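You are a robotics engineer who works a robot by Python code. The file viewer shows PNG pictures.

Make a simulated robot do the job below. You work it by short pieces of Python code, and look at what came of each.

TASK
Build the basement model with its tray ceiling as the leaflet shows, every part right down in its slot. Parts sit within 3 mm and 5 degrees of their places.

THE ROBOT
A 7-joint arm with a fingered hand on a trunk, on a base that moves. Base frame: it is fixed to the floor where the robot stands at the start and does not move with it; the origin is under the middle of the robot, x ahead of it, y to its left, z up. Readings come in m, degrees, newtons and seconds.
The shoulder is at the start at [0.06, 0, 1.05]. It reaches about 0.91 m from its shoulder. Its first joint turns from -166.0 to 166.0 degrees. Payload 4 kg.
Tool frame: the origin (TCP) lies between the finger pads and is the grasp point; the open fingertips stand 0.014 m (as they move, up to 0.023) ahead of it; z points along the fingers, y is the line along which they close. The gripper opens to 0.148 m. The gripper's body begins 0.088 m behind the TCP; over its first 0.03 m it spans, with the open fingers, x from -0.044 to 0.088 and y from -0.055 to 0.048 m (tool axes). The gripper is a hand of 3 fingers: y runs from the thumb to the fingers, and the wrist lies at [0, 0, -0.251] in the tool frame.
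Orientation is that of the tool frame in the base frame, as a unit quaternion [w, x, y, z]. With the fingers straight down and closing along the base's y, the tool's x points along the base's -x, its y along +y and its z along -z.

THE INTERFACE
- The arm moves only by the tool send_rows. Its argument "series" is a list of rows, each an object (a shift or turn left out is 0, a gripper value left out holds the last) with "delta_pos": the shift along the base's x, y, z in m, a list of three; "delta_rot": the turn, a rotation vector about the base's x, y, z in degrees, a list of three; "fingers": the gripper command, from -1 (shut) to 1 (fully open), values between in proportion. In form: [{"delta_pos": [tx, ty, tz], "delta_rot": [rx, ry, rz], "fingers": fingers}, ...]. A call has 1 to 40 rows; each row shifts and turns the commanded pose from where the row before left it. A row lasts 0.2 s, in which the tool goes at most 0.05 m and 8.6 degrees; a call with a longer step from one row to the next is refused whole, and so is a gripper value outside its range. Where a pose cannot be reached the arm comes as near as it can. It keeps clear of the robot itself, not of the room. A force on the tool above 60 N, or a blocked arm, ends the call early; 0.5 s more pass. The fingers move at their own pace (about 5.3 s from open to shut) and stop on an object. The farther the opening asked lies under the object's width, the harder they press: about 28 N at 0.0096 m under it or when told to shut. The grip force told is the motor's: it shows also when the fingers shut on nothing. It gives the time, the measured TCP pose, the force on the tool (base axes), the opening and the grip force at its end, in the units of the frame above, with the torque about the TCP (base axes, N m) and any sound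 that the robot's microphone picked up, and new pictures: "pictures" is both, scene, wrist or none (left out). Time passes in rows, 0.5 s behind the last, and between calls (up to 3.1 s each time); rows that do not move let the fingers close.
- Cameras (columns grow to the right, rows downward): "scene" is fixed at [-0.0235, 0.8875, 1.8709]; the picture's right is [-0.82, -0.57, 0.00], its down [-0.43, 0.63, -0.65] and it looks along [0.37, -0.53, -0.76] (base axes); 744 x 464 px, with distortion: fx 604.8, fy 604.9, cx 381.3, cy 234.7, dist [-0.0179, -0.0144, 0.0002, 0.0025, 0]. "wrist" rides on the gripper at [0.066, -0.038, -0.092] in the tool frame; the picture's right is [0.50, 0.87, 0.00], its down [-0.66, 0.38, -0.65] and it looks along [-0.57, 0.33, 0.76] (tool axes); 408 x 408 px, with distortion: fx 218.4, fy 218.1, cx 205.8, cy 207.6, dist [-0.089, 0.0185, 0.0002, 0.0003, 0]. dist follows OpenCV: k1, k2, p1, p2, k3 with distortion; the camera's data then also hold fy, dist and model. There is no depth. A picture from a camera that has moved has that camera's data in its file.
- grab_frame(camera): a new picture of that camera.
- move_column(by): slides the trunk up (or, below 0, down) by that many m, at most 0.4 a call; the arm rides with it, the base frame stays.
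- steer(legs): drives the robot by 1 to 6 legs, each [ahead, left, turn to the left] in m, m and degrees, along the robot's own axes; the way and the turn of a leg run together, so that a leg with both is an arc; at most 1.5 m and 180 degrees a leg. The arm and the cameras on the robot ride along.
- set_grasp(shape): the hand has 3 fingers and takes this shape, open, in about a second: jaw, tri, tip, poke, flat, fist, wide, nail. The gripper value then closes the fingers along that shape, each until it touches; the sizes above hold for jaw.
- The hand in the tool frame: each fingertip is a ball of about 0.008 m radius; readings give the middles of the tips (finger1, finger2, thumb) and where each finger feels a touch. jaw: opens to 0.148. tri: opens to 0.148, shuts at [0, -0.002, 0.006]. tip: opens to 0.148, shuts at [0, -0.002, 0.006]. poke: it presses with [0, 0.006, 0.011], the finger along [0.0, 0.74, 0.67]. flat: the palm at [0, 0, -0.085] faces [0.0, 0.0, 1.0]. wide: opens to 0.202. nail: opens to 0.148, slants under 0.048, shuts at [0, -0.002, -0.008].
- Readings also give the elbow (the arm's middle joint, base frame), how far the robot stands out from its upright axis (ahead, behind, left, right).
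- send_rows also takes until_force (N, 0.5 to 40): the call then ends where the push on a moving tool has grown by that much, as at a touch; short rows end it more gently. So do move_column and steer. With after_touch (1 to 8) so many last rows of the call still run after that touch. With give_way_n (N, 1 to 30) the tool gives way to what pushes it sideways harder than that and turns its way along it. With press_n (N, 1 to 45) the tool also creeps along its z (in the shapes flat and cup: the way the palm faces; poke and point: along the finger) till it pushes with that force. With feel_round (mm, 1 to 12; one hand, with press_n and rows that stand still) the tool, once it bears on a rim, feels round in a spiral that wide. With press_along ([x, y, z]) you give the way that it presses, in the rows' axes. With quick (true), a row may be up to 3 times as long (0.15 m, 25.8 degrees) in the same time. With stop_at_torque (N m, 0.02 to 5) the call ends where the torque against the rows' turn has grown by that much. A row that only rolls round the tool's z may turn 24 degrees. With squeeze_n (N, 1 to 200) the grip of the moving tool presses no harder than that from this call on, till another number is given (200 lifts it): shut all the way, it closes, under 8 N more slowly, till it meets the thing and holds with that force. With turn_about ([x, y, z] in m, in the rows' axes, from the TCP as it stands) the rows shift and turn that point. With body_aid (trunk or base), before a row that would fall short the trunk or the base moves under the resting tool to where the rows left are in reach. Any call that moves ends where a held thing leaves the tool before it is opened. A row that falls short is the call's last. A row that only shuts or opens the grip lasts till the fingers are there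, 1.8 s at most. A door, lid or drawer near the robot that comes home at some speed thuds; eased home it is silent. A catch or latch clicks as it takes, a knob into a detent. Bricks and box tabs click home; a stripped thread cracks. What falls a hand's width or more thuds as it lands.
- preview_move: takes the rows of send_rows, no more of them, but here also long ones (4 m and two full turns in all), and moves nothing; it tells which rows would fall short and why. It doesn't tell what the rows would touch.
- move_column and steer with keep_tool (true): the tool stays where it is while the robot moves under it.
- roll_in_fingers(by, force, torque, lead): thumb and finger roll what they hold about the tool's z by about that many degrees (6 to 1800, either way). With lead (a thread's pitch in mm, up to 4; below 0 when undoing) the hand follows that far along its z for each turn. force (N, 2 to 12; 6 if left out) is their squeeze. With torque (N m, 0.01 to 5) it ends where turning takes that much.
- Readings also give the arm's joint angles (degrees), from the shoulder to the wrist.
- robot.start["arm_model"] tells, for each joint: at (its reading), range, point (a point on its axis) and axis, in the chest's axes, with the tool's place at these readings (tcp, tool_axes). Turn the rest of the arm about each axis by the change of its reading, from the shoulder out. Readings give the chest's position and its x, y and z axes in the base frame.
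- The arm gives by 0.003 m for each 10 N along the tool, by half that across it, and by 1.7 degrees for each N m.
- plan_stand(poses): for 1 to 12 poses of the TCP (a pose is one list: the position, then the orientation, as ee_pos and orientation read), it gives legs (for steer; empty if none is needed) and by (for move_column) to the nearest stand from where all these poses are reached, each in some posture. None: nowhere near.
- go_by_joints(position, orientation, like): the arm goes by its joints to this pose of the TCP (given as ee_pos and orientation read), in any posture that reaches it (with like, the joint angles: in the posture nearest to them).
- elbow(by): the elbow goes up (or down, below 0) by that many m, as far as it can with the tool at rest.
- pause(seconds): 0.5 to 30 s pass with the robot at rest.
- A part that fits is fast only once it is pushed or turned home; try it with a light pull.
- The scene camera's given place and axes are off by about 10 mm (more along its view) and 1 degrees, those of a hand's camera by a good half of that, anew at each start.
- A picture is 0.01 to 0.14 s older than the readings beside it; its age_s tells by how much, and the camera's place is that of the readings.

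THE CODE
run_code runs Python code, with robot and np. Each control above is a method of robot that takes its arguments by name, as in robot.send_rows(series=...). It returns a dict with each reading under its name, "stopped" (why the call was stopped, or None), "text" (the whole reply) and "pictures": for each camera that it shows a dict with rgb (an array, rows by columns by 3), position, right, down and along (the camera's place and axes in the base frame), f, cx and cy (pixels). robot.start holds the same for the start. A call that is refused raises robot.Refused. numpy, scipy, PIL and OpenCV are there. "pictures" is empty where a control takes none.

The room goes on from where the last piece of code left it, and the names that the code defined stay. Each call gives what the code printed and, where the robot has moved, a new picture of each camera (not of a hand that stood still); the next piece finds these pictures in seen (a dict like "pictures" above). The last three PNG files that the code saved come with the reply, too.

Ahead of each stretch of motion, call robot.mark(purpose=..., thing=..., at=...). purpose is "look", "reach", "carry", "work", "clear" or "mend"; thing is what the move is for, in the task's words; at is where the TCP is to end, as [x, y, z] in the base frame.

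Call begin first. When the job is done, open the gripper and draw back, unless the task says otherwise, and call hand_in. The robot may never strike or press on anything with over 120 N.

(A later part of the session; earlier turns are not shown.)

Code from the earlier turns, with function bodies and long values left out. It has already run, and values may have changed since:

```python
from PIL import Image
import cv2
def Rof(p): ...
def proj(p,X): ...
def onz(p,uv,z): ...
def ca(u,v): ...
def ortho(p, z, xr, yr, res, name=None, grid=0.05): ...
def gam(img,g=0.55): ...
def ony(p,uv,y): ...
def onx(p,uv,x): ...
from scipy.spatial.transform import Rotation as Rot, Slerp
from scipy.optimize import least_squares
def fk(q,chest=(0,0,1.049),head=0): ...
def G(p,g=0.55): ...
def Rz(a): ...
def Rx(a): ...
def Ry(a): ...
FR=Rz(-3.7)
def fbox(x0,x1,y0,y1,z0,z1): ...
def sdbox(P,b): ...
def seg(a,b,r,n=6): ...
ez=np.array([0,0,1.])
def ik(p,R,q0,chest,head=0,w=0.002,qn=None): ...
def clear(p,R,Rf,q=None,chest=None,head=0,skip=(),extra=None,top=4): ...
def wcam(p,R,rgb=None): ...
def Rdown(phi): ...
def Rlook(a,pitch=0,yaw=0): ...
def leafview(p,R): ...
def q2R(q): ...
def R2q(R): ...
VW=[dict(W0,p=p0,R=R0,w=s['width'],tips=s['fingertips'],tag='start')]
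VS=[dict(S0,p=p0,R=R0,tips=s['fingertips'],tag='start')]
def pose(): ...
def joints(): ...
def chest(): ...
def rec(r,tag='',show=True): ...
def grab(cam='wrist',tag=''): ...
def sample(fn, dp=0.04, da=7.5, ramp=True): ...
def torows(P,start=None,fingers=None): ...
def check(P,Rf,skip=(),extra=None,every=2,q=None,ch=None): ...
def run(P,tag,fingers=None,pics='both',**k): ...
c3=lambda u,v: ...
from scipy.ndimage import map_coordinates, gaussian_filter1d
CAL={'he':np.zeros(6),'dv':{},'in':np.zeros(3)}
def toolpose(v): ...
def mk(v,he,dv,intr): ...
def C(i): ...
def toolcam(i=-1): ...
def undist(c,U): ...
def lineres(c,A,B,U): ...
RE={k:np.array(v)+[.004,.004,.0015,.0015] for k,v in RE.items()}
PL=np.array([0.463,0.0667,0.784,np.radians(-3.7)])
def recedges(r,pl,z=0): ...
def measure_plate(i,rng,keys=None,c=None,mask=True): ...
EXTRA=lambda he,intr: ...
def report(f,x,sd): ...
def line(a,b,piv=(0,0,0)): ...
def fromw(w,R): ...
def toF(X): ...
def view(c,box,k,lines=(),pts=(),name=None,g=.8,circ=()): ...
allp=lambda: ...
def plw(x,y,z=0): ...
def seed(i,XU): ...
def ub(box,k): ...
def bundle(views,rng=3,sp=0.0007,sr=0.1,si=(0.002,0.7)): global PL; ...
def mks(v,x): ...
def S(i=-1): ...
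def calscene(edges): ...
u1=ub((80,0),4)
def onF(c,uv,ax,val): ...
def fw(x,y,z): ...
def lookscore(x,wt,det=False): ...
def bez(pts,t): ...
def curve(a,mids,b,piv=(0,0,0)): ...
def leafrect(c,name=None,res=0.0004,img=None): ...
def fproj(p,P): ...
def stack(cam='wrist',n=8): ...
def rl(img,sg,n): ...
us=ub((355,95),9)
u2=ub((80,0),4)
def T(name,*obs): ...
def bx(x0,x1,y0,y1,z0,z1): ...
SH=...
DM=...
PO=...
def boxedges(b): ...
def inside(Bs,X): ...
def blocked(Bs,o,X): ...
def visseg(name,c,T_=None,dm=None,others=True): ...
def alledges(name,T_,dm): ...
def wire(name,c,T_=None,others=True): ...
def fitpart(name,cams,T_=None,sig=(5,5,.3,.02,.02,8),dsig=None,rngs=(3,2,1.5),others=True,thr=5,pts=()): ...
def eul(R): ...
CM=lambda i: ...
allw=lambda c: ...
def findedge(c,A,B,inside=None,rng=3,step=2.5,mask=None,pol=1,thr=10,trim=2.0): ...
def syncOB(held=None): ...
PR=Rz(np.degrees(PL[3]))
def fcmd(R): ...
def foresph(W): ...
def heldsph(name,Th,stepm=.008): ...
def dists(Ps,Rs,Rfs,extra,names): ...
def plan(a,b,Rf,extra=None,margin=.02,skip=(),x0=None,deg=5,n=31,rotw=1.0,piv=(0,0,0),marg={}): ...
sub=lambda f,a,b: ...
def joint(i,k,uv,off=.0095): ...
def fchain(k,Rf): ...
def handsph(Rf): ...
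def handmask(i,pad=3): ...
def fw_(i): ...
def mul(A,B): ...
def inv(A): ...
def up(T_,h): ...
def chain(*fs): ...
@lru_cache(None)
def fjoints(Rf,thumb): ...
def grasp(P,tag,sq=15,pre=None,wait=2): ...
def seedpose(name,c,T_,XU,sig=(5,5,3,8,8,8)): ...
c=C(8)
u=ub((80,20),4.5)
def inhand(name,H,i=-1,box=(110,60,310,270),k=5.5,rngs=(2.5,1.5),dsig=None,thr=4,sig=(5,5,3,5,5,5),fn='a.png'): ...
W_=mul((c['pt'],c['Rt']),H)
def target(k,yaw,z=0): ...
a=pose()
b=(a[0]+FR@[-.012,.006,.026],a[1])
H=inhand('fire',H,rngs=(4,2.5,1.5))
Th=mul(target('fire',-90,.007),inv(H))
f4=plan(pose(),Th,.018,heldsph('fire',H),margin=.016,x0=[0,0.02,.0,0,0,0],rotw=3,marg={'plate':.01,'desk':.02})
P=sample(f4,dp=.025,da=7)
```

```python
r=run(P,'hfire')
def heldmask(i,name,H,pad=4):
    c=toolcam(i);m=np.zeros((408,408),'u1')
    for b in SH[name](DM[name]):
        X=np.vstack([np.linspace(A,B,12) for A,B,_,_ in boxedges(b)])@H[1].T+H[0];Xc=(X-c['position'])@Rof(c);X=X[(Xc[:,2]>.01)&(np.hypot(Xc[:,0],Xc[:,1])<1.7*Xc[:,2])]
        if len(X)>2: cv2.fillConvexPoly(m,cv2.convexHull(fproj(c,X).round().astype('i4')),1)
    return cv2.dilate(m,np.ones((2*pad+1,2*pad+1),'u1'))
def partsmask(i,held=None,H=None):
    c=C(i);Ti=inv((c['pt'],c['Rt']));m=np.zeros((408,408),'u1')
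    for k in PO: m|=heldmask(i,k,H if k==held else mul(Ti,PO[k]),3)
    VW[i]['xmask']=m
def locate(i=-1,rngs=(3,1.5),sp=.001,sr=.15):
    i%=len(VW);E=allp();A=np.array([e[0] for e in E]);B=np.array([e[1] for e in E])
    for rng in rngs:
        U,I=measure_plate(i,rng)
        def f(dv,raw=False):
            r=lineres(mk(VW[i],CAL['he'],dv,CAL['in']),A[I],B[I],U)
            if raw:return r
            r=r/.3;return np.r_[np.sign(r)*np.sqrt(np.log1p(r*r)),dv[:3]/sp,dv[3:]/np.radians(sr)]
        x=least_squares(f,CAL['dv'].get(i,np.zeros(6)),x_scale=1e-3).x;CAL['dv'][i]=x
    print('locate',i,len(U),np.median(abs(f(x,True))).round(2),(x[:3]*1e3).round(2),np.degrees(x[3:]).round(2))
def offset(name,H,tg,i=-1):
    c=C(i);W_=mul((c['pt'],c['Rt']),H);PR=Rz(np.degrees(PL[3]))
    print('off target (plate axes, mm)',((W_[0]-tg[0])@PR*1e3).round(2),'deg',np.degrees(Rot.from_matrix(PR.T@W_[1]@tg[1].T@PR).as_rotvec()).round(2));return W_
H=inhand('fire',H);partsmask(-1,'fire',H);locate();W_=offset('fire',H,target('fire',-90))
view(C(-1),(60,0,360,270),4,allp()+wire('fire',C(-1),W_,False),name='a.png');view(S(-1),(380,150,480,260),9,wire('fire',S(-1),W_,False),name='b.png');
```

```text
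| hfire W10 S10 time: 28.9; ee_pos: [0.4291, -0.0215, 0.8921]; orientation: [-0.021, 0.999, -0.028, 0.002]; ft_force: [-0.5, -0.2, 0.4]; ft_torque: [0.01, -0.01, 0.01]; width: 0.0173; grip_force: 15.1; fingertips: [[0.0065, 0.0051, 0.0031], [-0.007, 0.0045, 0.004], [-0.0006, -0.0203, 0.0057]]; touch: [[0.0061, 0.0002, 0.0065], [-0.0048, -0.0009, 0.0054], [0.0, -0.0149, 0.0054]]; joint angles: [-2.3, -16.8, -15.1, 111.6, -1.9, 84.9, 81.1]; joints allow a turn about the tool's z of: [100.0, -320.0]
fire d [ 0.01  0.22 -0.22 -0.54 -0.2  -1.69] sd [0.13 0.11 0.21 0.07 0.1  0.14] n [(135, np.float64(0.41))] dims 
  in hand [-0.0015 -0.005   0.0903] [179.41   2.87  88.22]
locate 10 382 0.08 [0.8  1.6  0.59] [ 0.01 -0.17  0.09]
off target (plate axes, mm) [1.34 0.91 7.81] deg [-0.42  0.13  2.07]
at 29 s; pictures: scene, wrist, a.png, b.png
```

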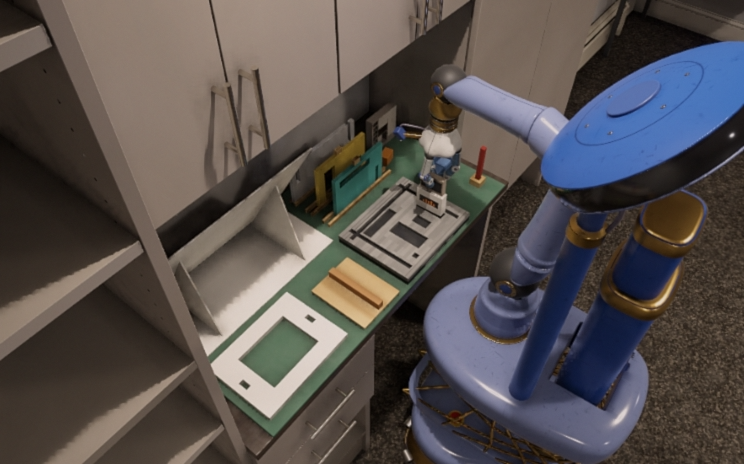

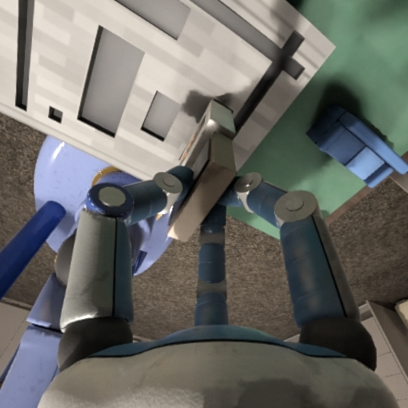

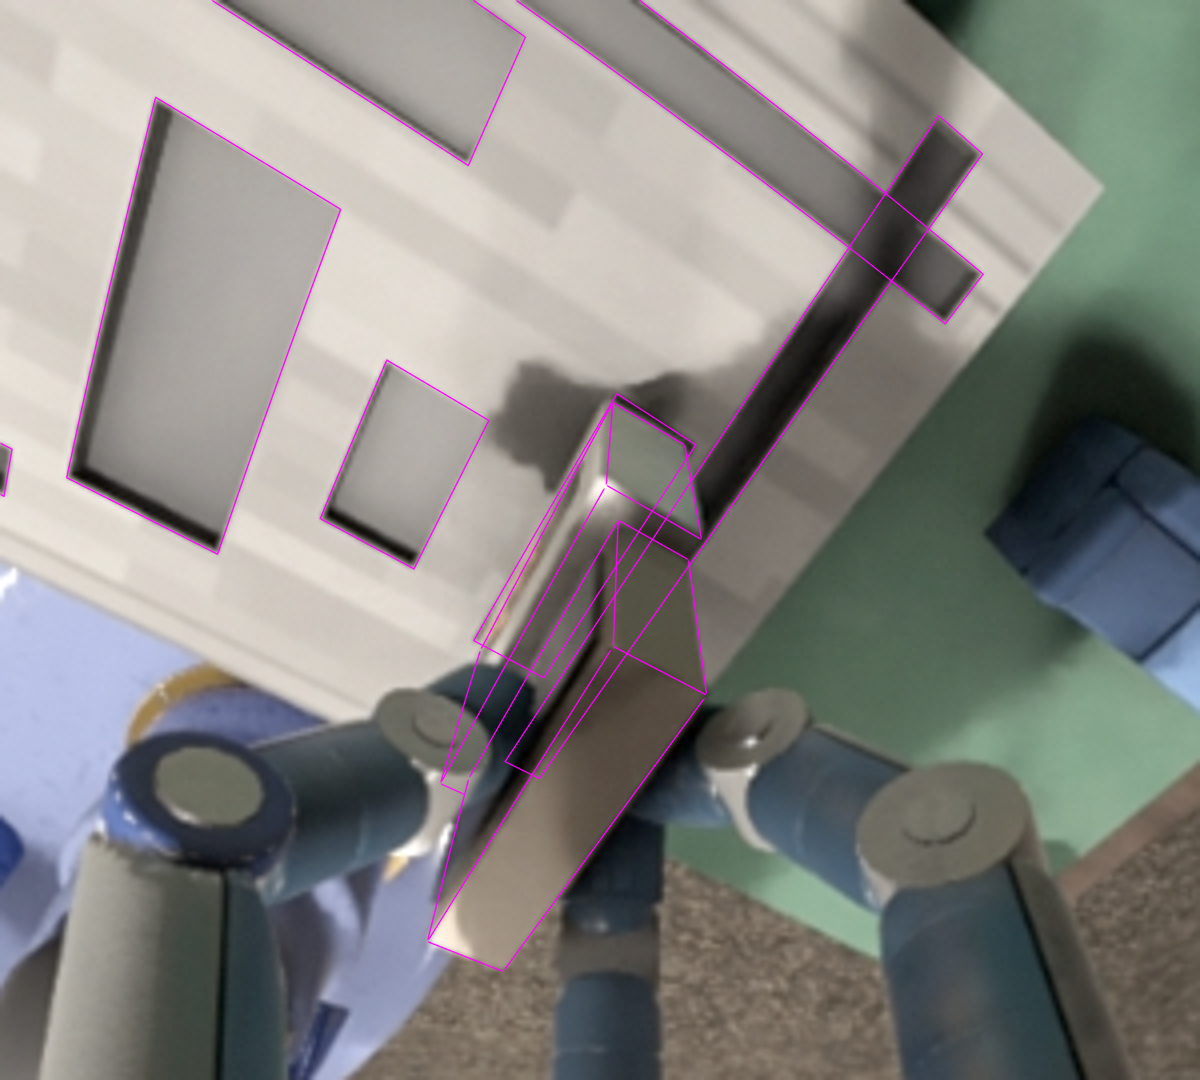

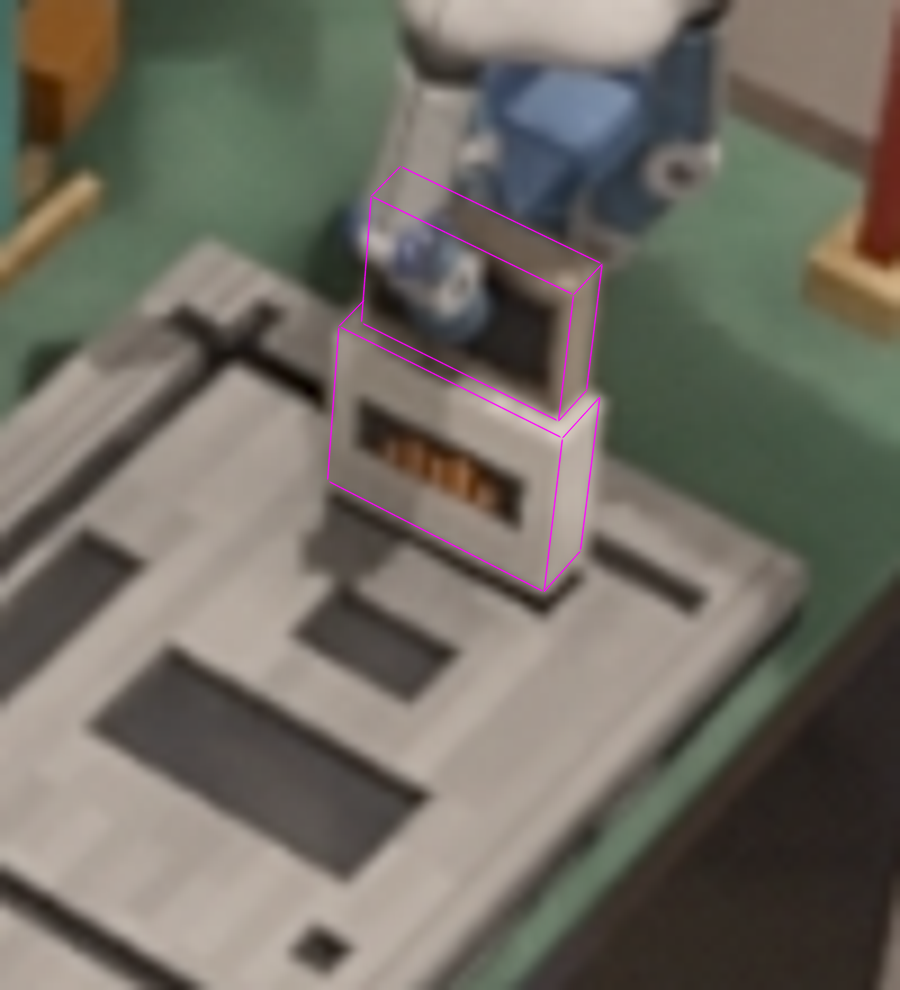

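```python
def denoise(n=6,scene=False):
    m,_=stack('wrist',n);VW[-1]['rgb']=((m*n+VW[-1]['rgb'])/(n+1)).round().astype('u1')
    if scene: m,_=stack('scene',n);VS[-1]['rgb']=((m*n+VS[-1]['rgb'])/(n+1)).round().astype('u1')
old=VW[-1]['rgb'].copy();m,_=stack('wrist',6);print('shift since the picture',cv2.phaseCorrelate(old[:170,:170].mean(2),m[:170,:170].mean(2).astype(float)))
VW[-1]['rgb']=m.round().astype('u1')
GOOD=[0,1,2,3,4,6,10];o=bundle(GOOD,1.5);report(*o)
box=(160,90,250,250)
Image.fromarray(np.hstack([view(toolcam(9),box,7,g=.6),view(toolcam(10),box,7,g=.6)])).save('b.png')
H=inhand('fire',H,box=box,k=7)
```

```text
shift since the picture ((-0.0014252898305073813, 0.0005820847436837084), 0.9946265588858954)
0 223 med 0.067 [-0.26 -0.01 -0.17] [-0.05  0.03 -0.04]
1 260 med 0.061 [-0.17 -0.13  0.33] [-0.06 -0.08  0.04]
2 295 med 0.047 [ 0.82 -0.36 -0.18] [ 0.02 -0.03 -0.08]
3 497 med 0.048 [-0.35  0.34 -0.16] [ 0.01  0.02 -0.06]
4 113 med 0.05 [-0.05  0.19 -0.08] [ 0.01 -0.01  0.01]
6 326 med 0.098 [-0.18 -0.19 -0.04] [0.01 0.04 0.04]
10 382 med 0.066 [0.19 0.17 0.29] [ 0.   -0.08  0.07]
he [  6.4665  -7.2153 -15.6299] [ 0.2059 -0.0451 -0.4426] sd [0.6345 0.5907 1.0245] [0.1026 0.0754 0.1043]
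in [-0.0008 -0.3913 -0.488 ] [0.0016 0.2881 0.4062]
PL [0.4531 0.0616 0.7964] -3.34630874879822 [0.4469 0.7276 1.1746]
sofa c -26.9 22.0 size 85.1 39.2
table c -26.8 -30.0 size 41.2 25.3
fire c -21.9 -74.8 size 71.0 21.1
bar c 46.9 33.8 size 23.3 101.3
post c -75.8 61.9 size 13.2 13.3
L c 0.7 94.8 size 176.0 11.3
R c 0.6 -94.8 size 176.0 11.3
B c 68.0 0.1 size 11.2 230.9
Traceback (most recent call last):
  File "code40", line 10, in <module>
    H=inhand('fire',H,box=box,k=7)
  File "code36", line 11, in inhand
    H,dm=fitpart(name,[(toolcam(i),handmask(i,1))],H,sig=sig,dsig=dsig,rngs=rngs,others=False,thr=thr)
         ~~~~~~~^^^^^^^^^^^^^^^^^^^^^^^^^^^^^^^^^^^^^^^^^^^^^^^^^^^^^^^^^^^^^^^^^^^^^^^^^^^^^^^^^^^^^^
  File "code26", line 56, in fitpart
    r=least_squares(f,x,x_scale=sg);x=r.x
  File "code26", line 55, in f
    r=np.concatenate(r)/.4;return np.r_[np.sign(r)*np.sqrt(np.log1p(r*r)),x/sg]
      ~~~~~~~~~~~~~~^^^
ValueError: need at least one array to concatenate
at 29 s; pictures: b.png
```

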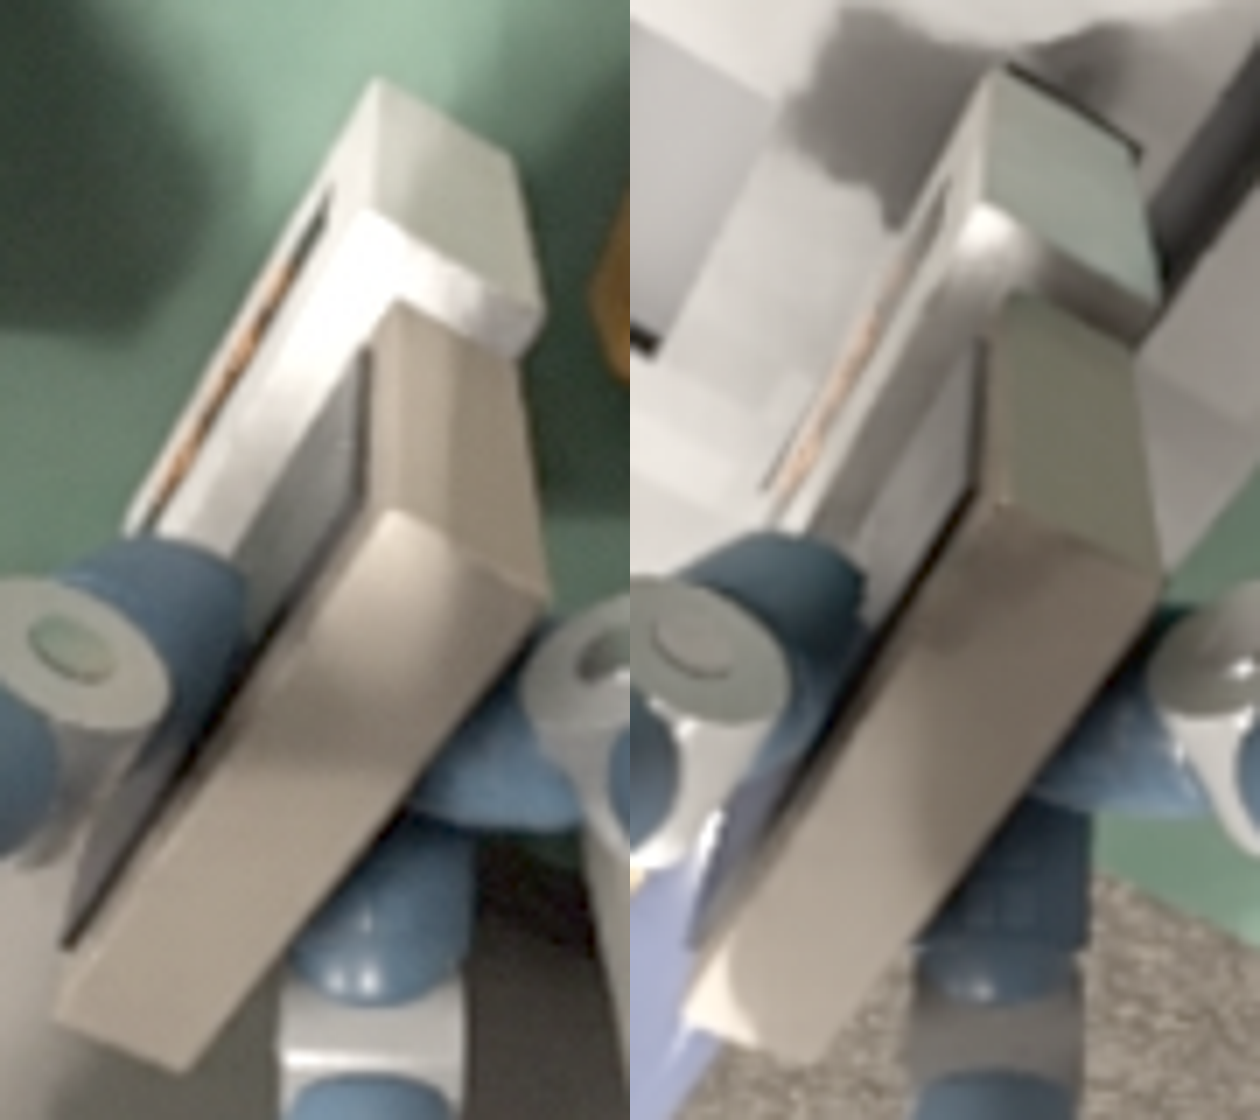

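```python
_hm=handmask
def handmask(i,pad=3,x=True):
    xm=VW[i].pop('xmask',None);m=_hm(i,pad)
    if xm is not None:
        VW[i]['xmask']=xm
        if x:m|=xm
    return m
def inhand(name,H,i=-1,box=(110,60,310,270),k=5.5,rngs=(2.5,1.5),dsig=None,thr=4,sig=(5,5,3,5,5,5),fn='a.png'):
    H,dm=fitpart(name,[(toolcam(i),handmask(i,1,False))],H,sig=sig,dsig=dsig,rngs=rngs,others=False,thr=thr)
    print('  in hand',H[0],eul(H[1]))
    if fn:view(toolcam(i),box,k,wire(name,toolcam(i),H,False),name=fn,g=.65)
    return H
H=(H[0]+[0,-.0009,-.0013],H[1])
H=inhand('fire',H,box=box,k=7,dsig=.3);W_=offset('fire',H,target('fire',-90))
def corrected(W_,tg):
    # tool pose (in reading terms) that brings the part from W_ to tg
    c=C(-1);Tc=(c['pt'],c['Rt']);Tn=mul(mul(tg,inv(W_)),Tc);p,R=pose()
    return p+Tn[0]-Tc[0],Tn[1]@Tc[1].T@R
def insert(W_,tg,tag,h=.003,depth=.012,force=5,dz=.002):
    a=corrected(W_,up(tg,h));P=sample(line(pose(),a),dp=.003,da=1.5,ramp=False)
    P+=[up(a,-z) for z in np.arange(dz,h+depth+1e-6,dz)]
    r=run(P,tag,until_force=force);print('sunk below rim (mm)',round((a[0][2]-h-pose()[0][2])*1e3,1));return r
r=insert(W_,target('fire',-90),'ifire')
H=inhand('fire',H,fn=None);partsmask(-1,'fire',H);locate();W_=offset('fire',H,target('fire',-90))
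view(C(-1),(110,50,310,260),5,allp()+wire('fire',C(-1),W_,False),name='a.png');view(S(-1),(380,150,480,260),9,name='b.png');
```

```text
fire d [ 0.3   0.19 -1.34 -0.69 -0.63 -1.47] sd [0.23 0.15 0.5  0.09 0.13 0.12] n [(160, np.float64(0.32))] dims [ 19.   68.4  57.9  13.9  59.2 103. ]
  in hand [-0.0012 -0.0057  0.0876] [178.75   3.53  86.72]
off target (plate axes, mm) [1.57 0.79 9.27] deg [-1.13  0.8   3.55]
| ifire W11 S11 time: 30.7; ee_pos: [0.4253, -0.0226, 0.8853]; orientation: [-0.033, 0.998, -0.059, 0.011]; ft_force: [0.7, 1.1, 0.6]; ft_torque: [0.03, 0.05, 0.0]; width: 0.0172; grip_force: 15.3; fingertips: [[0.007, 0.0035, 0.0031], [-0.007, 0.0045, 0.004], [-0.0006, -0.0203, 0.0057]]; touch: [[0.0062, -0.0001, 0.0055], [-0.0053, 0.0004, 0.0054], [0.0002, -0.0161, 0.0046]]; joint angles: [-1.2, -17.8, -15.7, 113.9, -0.9, 83.0, 83.0]; joints allow a turn about the tool's z of: [100.0, -320.0]; stopped in row 7: the force on the tool changed by as much as was asked; the commanded pose now lies on the row's line, as far along as the tool got
sunk below rim (mm) -2.7
fire d [-0.02 -0.8   0.05  0.5  -0.22 -0.86] sd [0.2  0.1  0.2  0.06 0.11 0.11] n [(158, np.float64(0.37))] dims 
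  in hand [-0.0012 -0.0065  0.0877] [178.56   3.02  85.85]
locate 11 396 0.06 [ 0.02 -0.23 -0.93] [-0.05  0.02  0.02]
off target (plate axes, mm) [-0.05  1.05  1.14] deg [0.68 0.19 0.77]
at 31 s; pictures: scene, wrist, a.png, b.png
```

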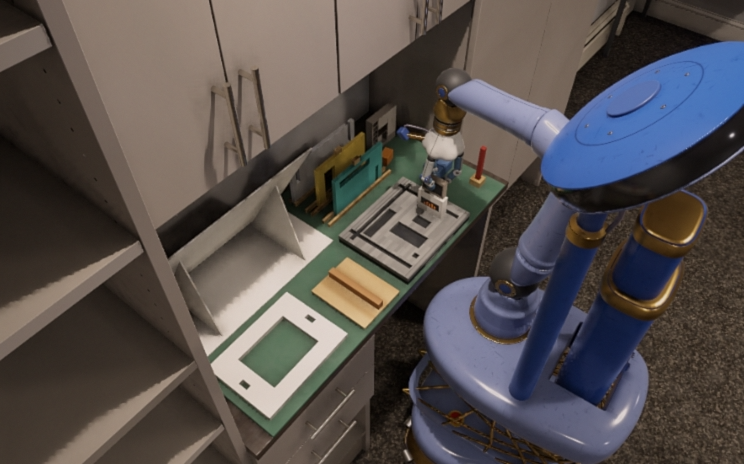

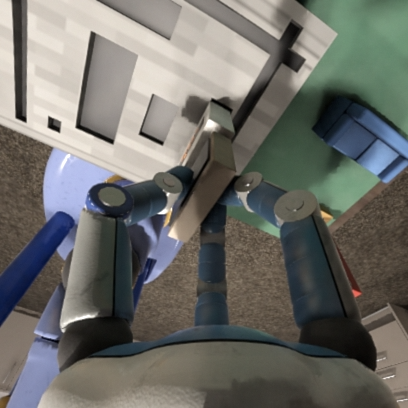

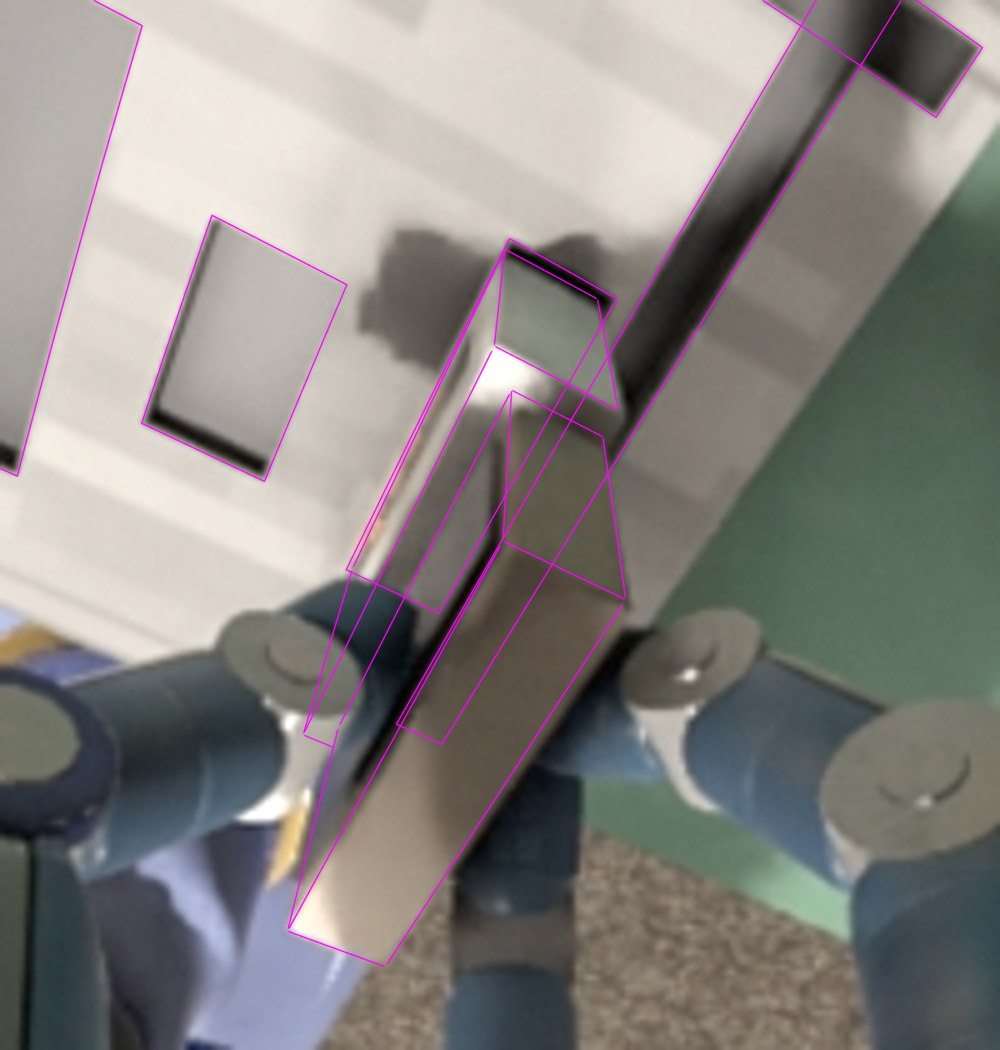

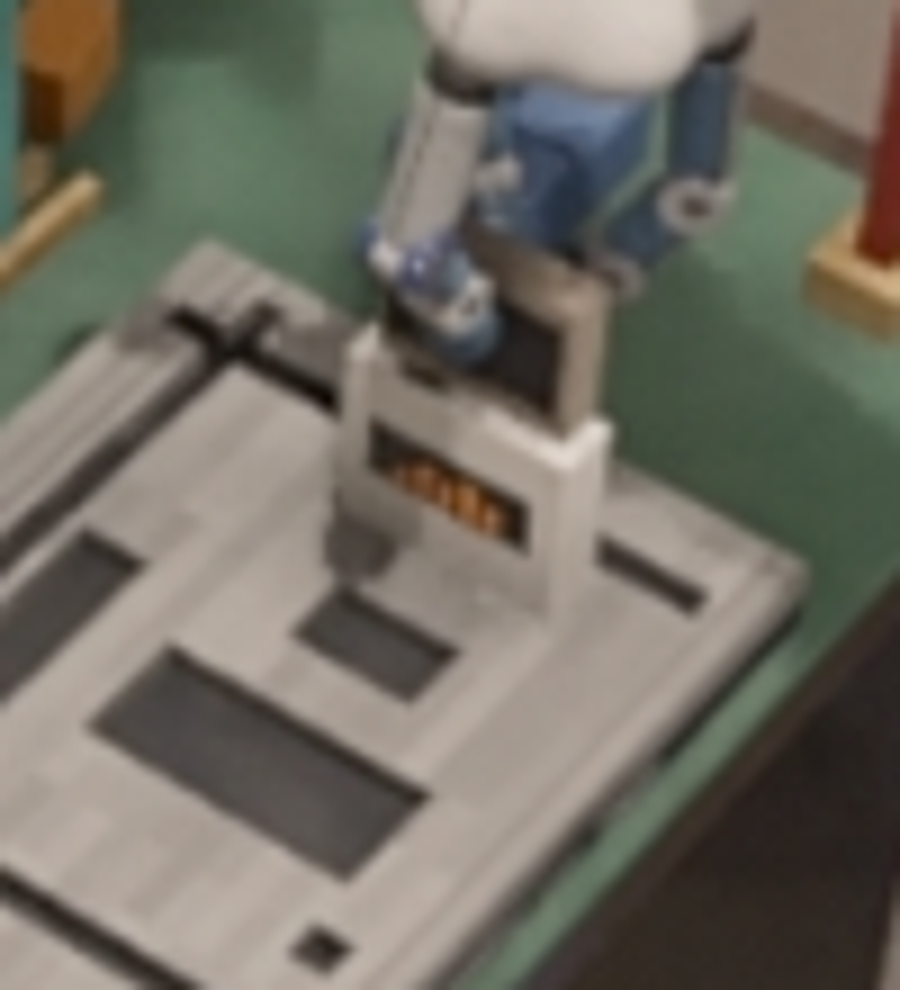

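```python
denoise(8,True)
c=C(-1);box=(170,90,245,175)
Image.fromarray(np.hstack([view(c,box,9,g=1.2),view(c,box,9,recedges(RE['fire'],PL),g=1.2)])).save('a.png')
Image.fromarray(np.hstack([view(S(-1),(410,170,455,225),14,g=1),view(S(-1),(410,170,455,225),14,recedges(RE['fire'],PL)+wire('fire',S(-1),W_,False),g=1)])).save('b.png')
print(robot.pause(seconds=.5)['text'])
```

```text
time: 31.2
ee_pos: [0.4253, -0.0226, 0.8853]
orientation: [-0.033, 0.998, -0.059, 0.011]
ft_force: [0.4, -0.2, 0.3]
mean force: [0.43, 0.07, 1.72]
ft_torque: [0.03, 0.02, 0.01]
width: 0.0172
grip_force: 15.1
shape: jaw
fingertips: [[0.007, 0.0035, 0.0031], [-0.007, 0.0045, 0.004], [-0.0006, -0.0203, 0.0057]]
touch: [[0.0067, -0.0001, 0.0056], [-0.0057, -0.0013, 0.0064], [-0.0003, -0.0149, 0.0056]]
joint angles: [-1.2, -17.8, -15.7, 113.9, -0.9, 83.0, 83.0]
elbow: [0.103, 0.0379, 1.1351]
trunk travel left (down, up): [-0.24, 0.35]
robot x, y, heading: [0.1111, 0.0487, -0.0]
stands out: [0.408, 0.335, 0.334, 0.311]
chest position: [0.1124, 0.049, 0.8046]
chest axes: [[1.0, 0.0, 0.0], [0.0, 1.0, -0.0001], [0.0, 0.0001, 1.0]]
at 31 s; pictures: scene, wrist, a.png, b.png
```

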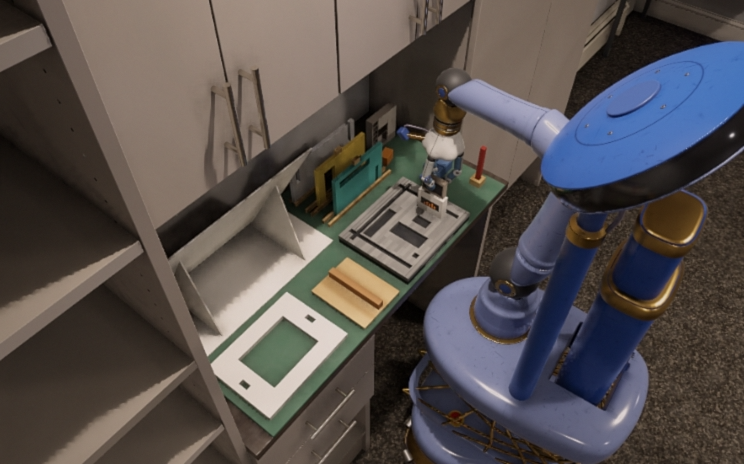

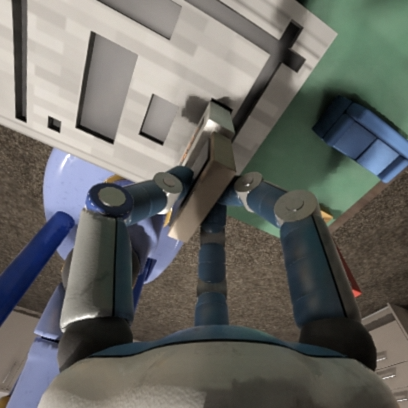

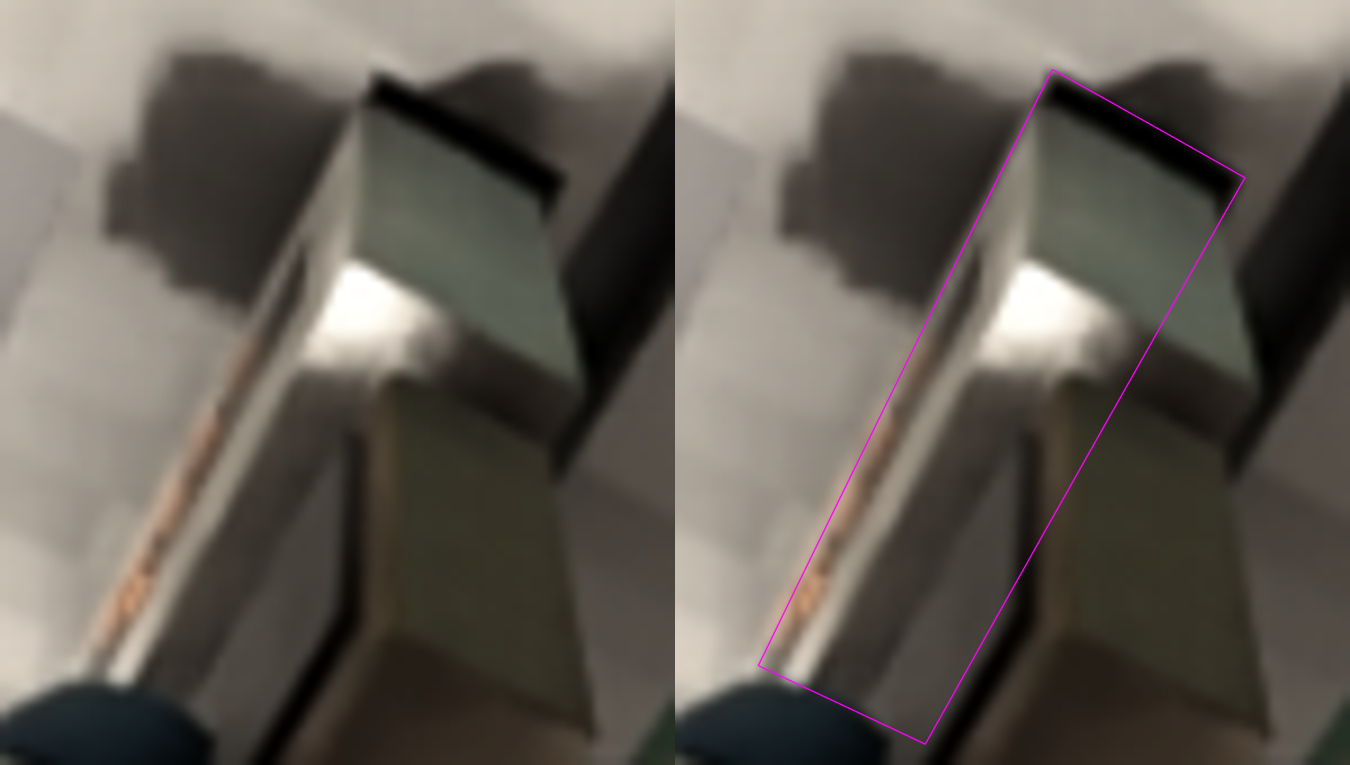

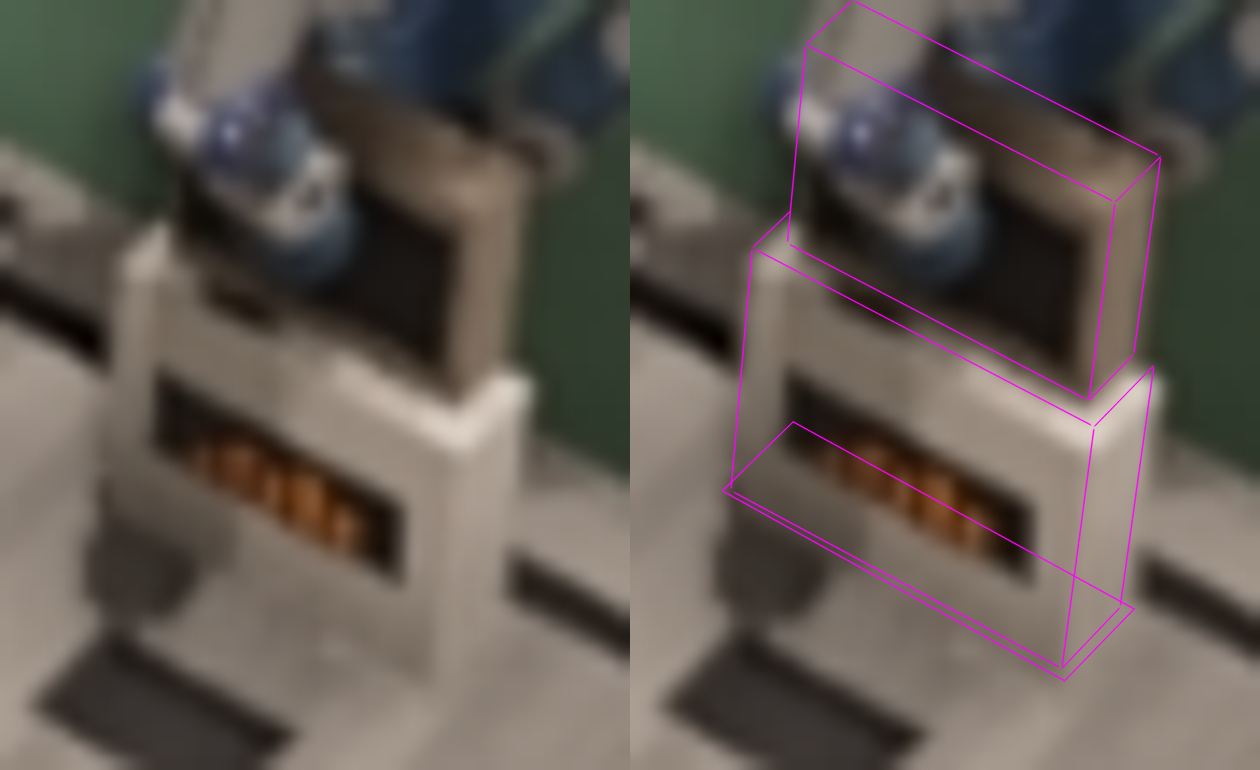

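```python
def toP(X): return (np.array(X)-PL[:3])@Rz(np.degrees(PL[3]))
u=ub(box,9);c=C(-1)
print(RE['fire']*1e3)
for uv in [(364,102),(540,203),(255,310),(92,640),(376,70),(569,178)]: print(uv,(toP(onz(c,u(*uv),PL[2]))*1e3).round(2))
def prof(c,A,B,n=25,lat=None):
    X=np.linspace(A,B,n);im=((c['rgb']/255.)**2.2).mean(2);o=[]
    for d in ([0*ez] if lat is None else [lat*t for t in np.linspace(-1,1,7)]):
        U=fproj(c,X+d);o.append(map_coordinates(im,[U[:,1],U[:,0]],order=1))
    return (np.mean(o,0)*1000).round().astype(int)
xs=np.linspace(.008,.016,17);print(np.c_[xs*1e3,prof(c,plw(xs[0],-.070),plw(xs[-1],-.070),17,.002*PR[:,1]),prof(c,plw(xs[0],-.080),plw(xs[-1],-.080),17,.002*PR[:,1])].T)
ys=np.linspace(-.061,-.067,13);print(np.c_[ys*1e3,prof(c,plw(.003,ys[0]),plw(.003,ys[-1]),13,.003*PR[:,0]),prof(c,plw(-.045,ys[0]),plw(-.045,ys[-1]),13,.003*PR[:,0])].T)
```

```text
[-57.3966  13.6237 -85.3637 -64.2979]
(364, 102) [ 10.44 -64.61   0.  ]
(540, 203) [ 10.18 -84.09   0.  ]
(255, 310) [-12.31 -64.13   0.  ]
(92, 640) [-54.01 -63.99   0.  ]
(376, 70) [ 13.51 -64.27   0.  ]
(569, 178) [ 13.54 -85.35   0.  ]
[[  8.    8.5   9.    9.5  10.   10.5  11.   11.5  12.   12.5  13.   13.5
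   14.   14.5  15.   15.5  16. ]
 [114.  111.  108.  102.   84.   52.   21.    5.    0.    1.    5.   28.
   68.  118.  165.  209.  246. ]
 [109.  106.  102.   94.   74.   42.   15.    3.    0.    0.    2.    9.
   23.   36.   42.   45.   48. ]]
[[-61.  -61.5 -62.  -62.5 -63.  -63.5 -64.  -64.5 -65.  -65.5 -66.  -66.5
  -67. ]
 [ 38.   35.   33.   30.   30.   50.  103.  185.  253.  276.  275.  266.
  255. ]
 [411.  408.  408.  416.  436.  457.  457.  423.  370.  342.  326.  311.
  321. ]]
at 31 s; pictures: none, as the robot has not moved
```

```python
PR=Rz(np.degrees(PL[3]))
DM.update({'fire':np.array([.019,.069,.058,.014,.0595,.103]),'table':np.array([.023,.039,.0265]),'bar':np.array([.021,.099,.104]),'post':np.array([.011,.011,.116]),'sofa':np.array([.037,.083,.030,.0095,.05,.0072,.038])})
def nudge(dx,dy,tag,dyaw=0,lift=.0012,depth=.012,force=5,dz=.0015):
    z0=pose()[0][2];d=PR@[dx*1e-3,dy*1e-3,0]
    rows=[{'delta_pos':(d*.3+[0,0,lift]).tolist(),'delta_rot':[0,0,dyaw*.3]},{'delta_pos':(d*.7).tolist(),'delta_rot':[0,0,dyaw*.7]}]+[{'delta_pos':[0,0,-dz]}]*int(round((depth+lift)/dz))
    r=rec(robot.send_rows(series=rows,pictures='both',until_force=force),tag);print('went down (mm)',round((z0-pose()[0][2])*1e3,1));return r
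r=nudge(2.2,-1.1,'ifire2')
H=inhand('fire',H,fn=None);partsmask(-1,'fire',H);locate();W_=offset('fire',H,target('fire',-90))
c=C(-1);Image.fromarray(np.hstack([view(c,box,9,g=1.2),view(c,box,9,recedges(RE['fire'],PL),g=1.2)])).save('a.png');view(S(-1),(380,150,480,260),9,name='b.png');
```

```text
| ifire2 W12 S12 time: 34.0; ee_pos: [0.4262, -0.0237, 0.876]; orientation: [-0.032, 0.998, -0.058, 0.01]; ft_force: [-0.2, 0.4, 0.8]; ft_torque: [0.01, -0.03, 0.03]; width: 0.017; grip_force: 15.2; fingertips: [[0.007, 0.0035, 0.0031], [-0.007, 0.0045, 0.004], [-0.0006, -0.0203, 0.0057]]; touch: [[0.0055, 0.0004, 0.006], [-0.0053, 0.0, 0.0061], [0.0009, -0.0155, 0.0051]]; joint angles: [-1.0, -17.6, -15.8, 115.3, -0.9, 81.2, 82.8]; joints allow a turn about the tool's z of: [100.0, -320.0]; stopped in row 11: the force on the tool changed by as much as was asked; the commanded pose now lies on the row's line, as far along as the tool got
went down (mm) 9.3
fire d [ 0.22  0.7   0.44 -0.34  0.58  0.27] sd [0.19 0.1  0.2  0.07 0.13 0.11] n [(155, np.float64(0.28))] dims 
  in hand [-0.001  -0.0058  0.0881] [179.12   3.39  86.15]
locate 12 378 0.06 [ 0.14 -0.23 -1.06] [-0.07 -0.09  0.03]
off target (plate axes, mm) [ 1.57 -0.24 -8.53] deg [ 0.24 -0.4   0.5 ]
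at 34 s; pictures: scene, wrist, a.png, b.png
```

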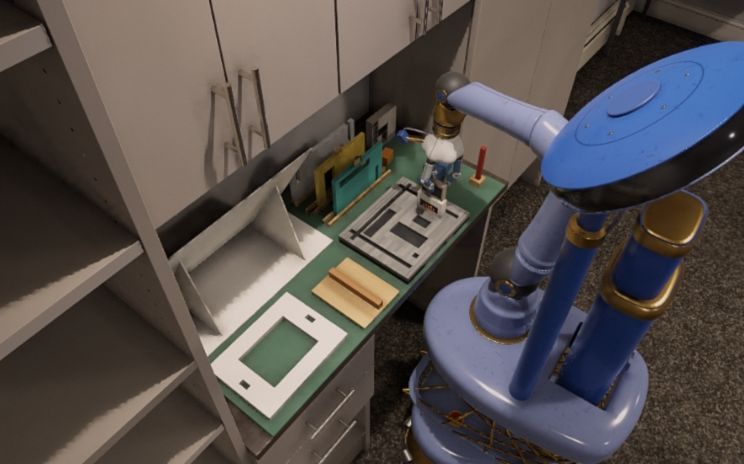

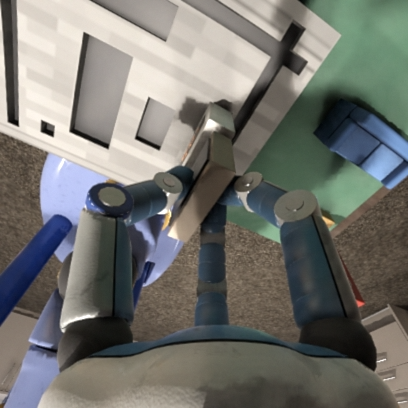

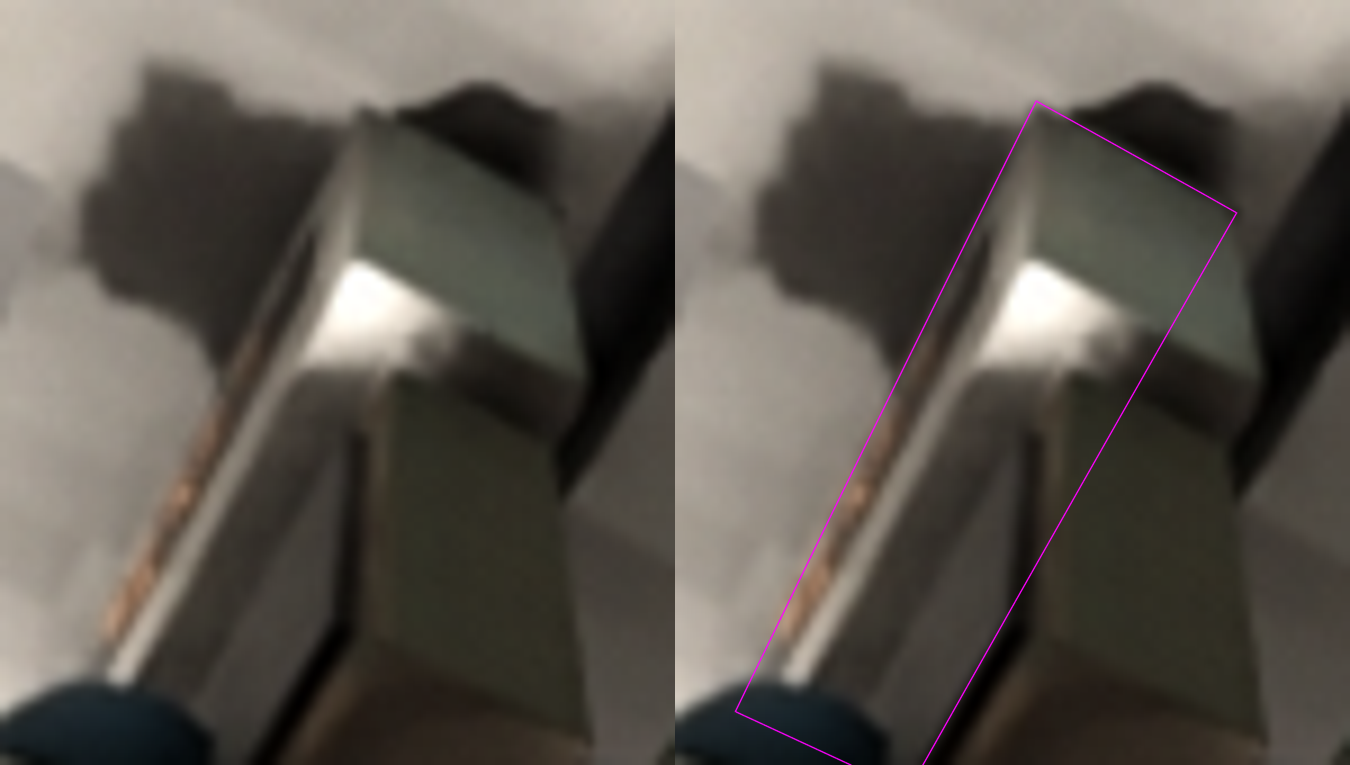

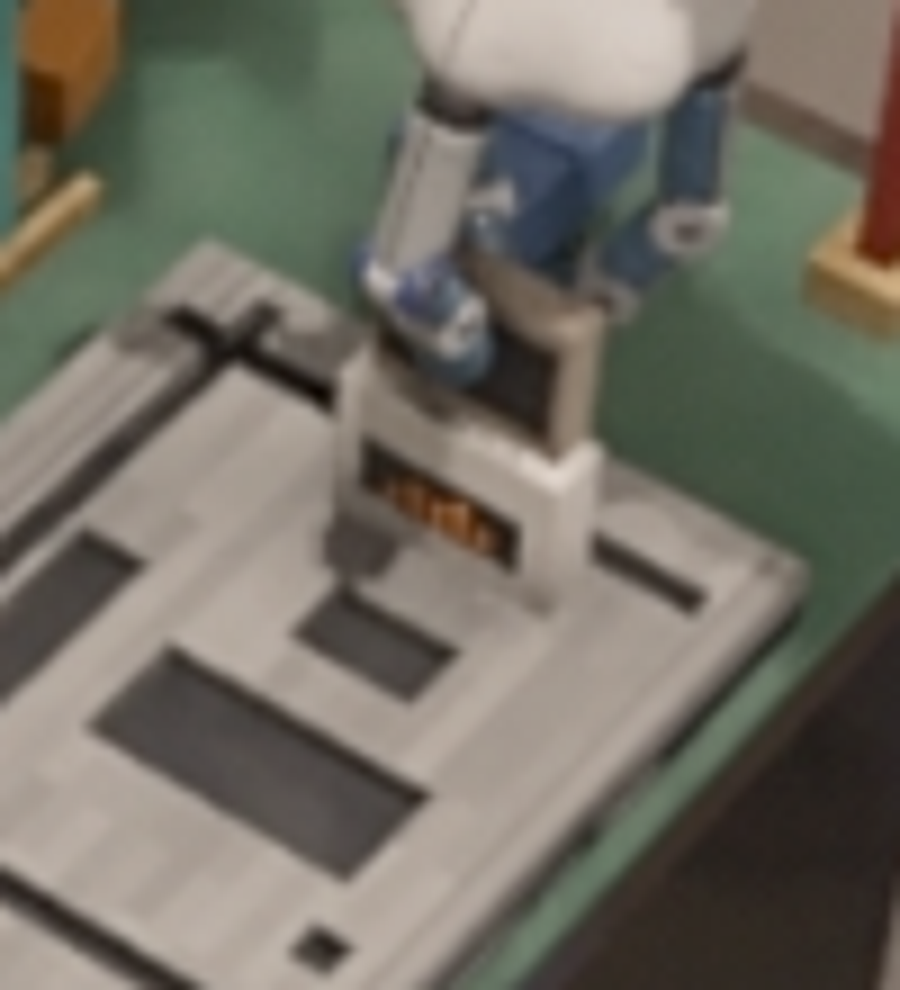

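```python
c=C(12);r_=RE['sofa'];zs=np.linspace(.002,-.014,17);print(np.c_[zs*1e3,prof(c,plw(r_[0],.02,zs[0]),plw(r_[0],.02,zs[-1]),17,.005*PR[:,1]),prof(c,plw(RE['L'][0],.097,zs[0]),plw(RE['L'][0],.097,zs[-1]),17,.0005*PR[:,1])].T)
c3_=C(3);print(prof(c3_,plw(.0,RE['L'][3],zs[0]),plw(.0,RE['L'][3],zs[-1]),17,.005*PR[:,0]))
c6=C(6);c7=C(7);c1=C(1);c0=C(0);c2=C(2);calscene(True);S_=S(0)
T('teal top R front',(c6,c3(720,876)),(c7,c3(944,103)),(c1,u1(682,1037)),(S_,us(244,440)))
T('teal top R back',(c6,c3(741,875)),(c7,c3(962,128)),(S_,us(222,420)))
T('teal top L front',(c6,c3(752,334)),(c1,u1(879,812)),(S_,ca(328,503)))
T('teal tab L',(c6,c3(756,547)),(c1,u1(812,900)))
T('yel top R front',(c6,c3(867,872)),(c7,c3(1057,232)),(S_,us(92,342)),(c1,u1(727,1088)))
T('yel top L front',(c6,c3(903,360)),(c1,u1(908,868)),(S_,ca(238,452)))
T('grey top R front',(c7,c3(1072,393)),(c1,u1(735,1150)),(S_,ca(418,198)))
T('grey top L front',(c6,c3(1042,305)),(c1,u1(964,888)))
T('grey slot R inner top',(c7,c3(1122,323)),(c1,u1(760,1128)),(S_,ca(385,228)))
T('grey slot L inner top',(c6,c3(1038,376)),(c1,u1(941,912)))
print('grey slot bottom',toF(onF(c7,c3(960,262),0,.352)),toF(onF(c7,c3(978,240),0,.352)))
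print('teal slot top',toF(onF(c3_,c3(770,857),0,.242)),toF(onF(c3_,c3(752,872),0,.242)),toF(onF(c2,u2(908,1149),0,.242)),toF(onF(c2,u2(894,1167),0,.242)))
T('rail',(c7,c3(610,92)),(c2,u2(745,1173)),(c1,u1(540,985)))
print('tab',[toF(onz(c6,c3(*a),.905)) for a in [(756,547),(784,548),(753,616),(781,617)]])
view(C(6),(205,95,375,305),5.5,name='a.png',g=.6);view(C(1),(205,170,335,300),8,name='b.png',g=.7);
```

```text
[[  2.   1.   0.  -1.  -2.  -3.  -4.  -5.  -6.  -7.  -8.  -9. -10. -11.
  -12. -13. -14.]
 [616. 504. 311. 137.  40.   8.   2.   2.   2.   3.   9.  28.  62.  97.
  119. 128. 132.]
 [642. 540. 318.  99.  22.   4.   0.   1.   1.   1.   8.  57. 248. 542.
  659. 669. 655.]]
[736 622 417 210  83  36  24  24  24  24  27  33  44  55  75 128 244]
scene [ 0.0018 -0.0029 -0.0228] [ 0.4605  0.8909 -0.3972] [ 0.  -0.5  0.7  0.3  0.7 -0.1  0.5  0.9  0.5  1.2 -0.  -0.1 -0.5  0.7
 -0.7  0.2 -0.2  0.6 -0.3  0.4 -1.6 -0.3]
teal top R front [0.244  0.1881 0.8933] [1.7 0.7 2.1 3.1]
teal top R back [0.2517 0.1871 0.8928] [1.2 0.2 1.3]
teal top L front [0.2412 0.3587 0.8965] [0.6 0.3 0.5]
teal tab L [0.2454 0.293  0.899 ] [1.5 1.5]
yel top R front [0.2951 0.1884 0.8973] [1.1 2.2 0.9 2.8]
yel top L front [0.2949 0.3593 0.8957] [0.5 0.7 1.2]
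grey top R front [0.3478 0.1668 0.898 ] [2.  2.6 0.6]
grey top L front [0.3475 0.3878 0.8973] [0.5 0.5]
grey slot R inner top [0.3525 0.1882 0.8929] [1.1 2.4 1.8]
grey slot L inner top [0.3508 0.3658 0.8932] [1.1 1.1]
grey slot bottom [0.352  0.1783 0.8341] [0.352  0.1865 0.834 ]
teal slot top [0.242  0.2117 0.8341] [0.242  0.2011 0.8323] [0.242  0.2114 0.8328] [0.242  0.2016 0.8332]
rail [0.2363 0.1569 0.7861] [0.8 0.7 0.5]
tab [array([0.2436, 0.2909, 0.905 ]), array([0.2525, 0.2915, 0.905 ]), array([0.2443, 0.2705, 0.905 ]), array([0.2532, 0.2709, 0.905 ])]
at 34 s; pictures: a.png, b.png
```

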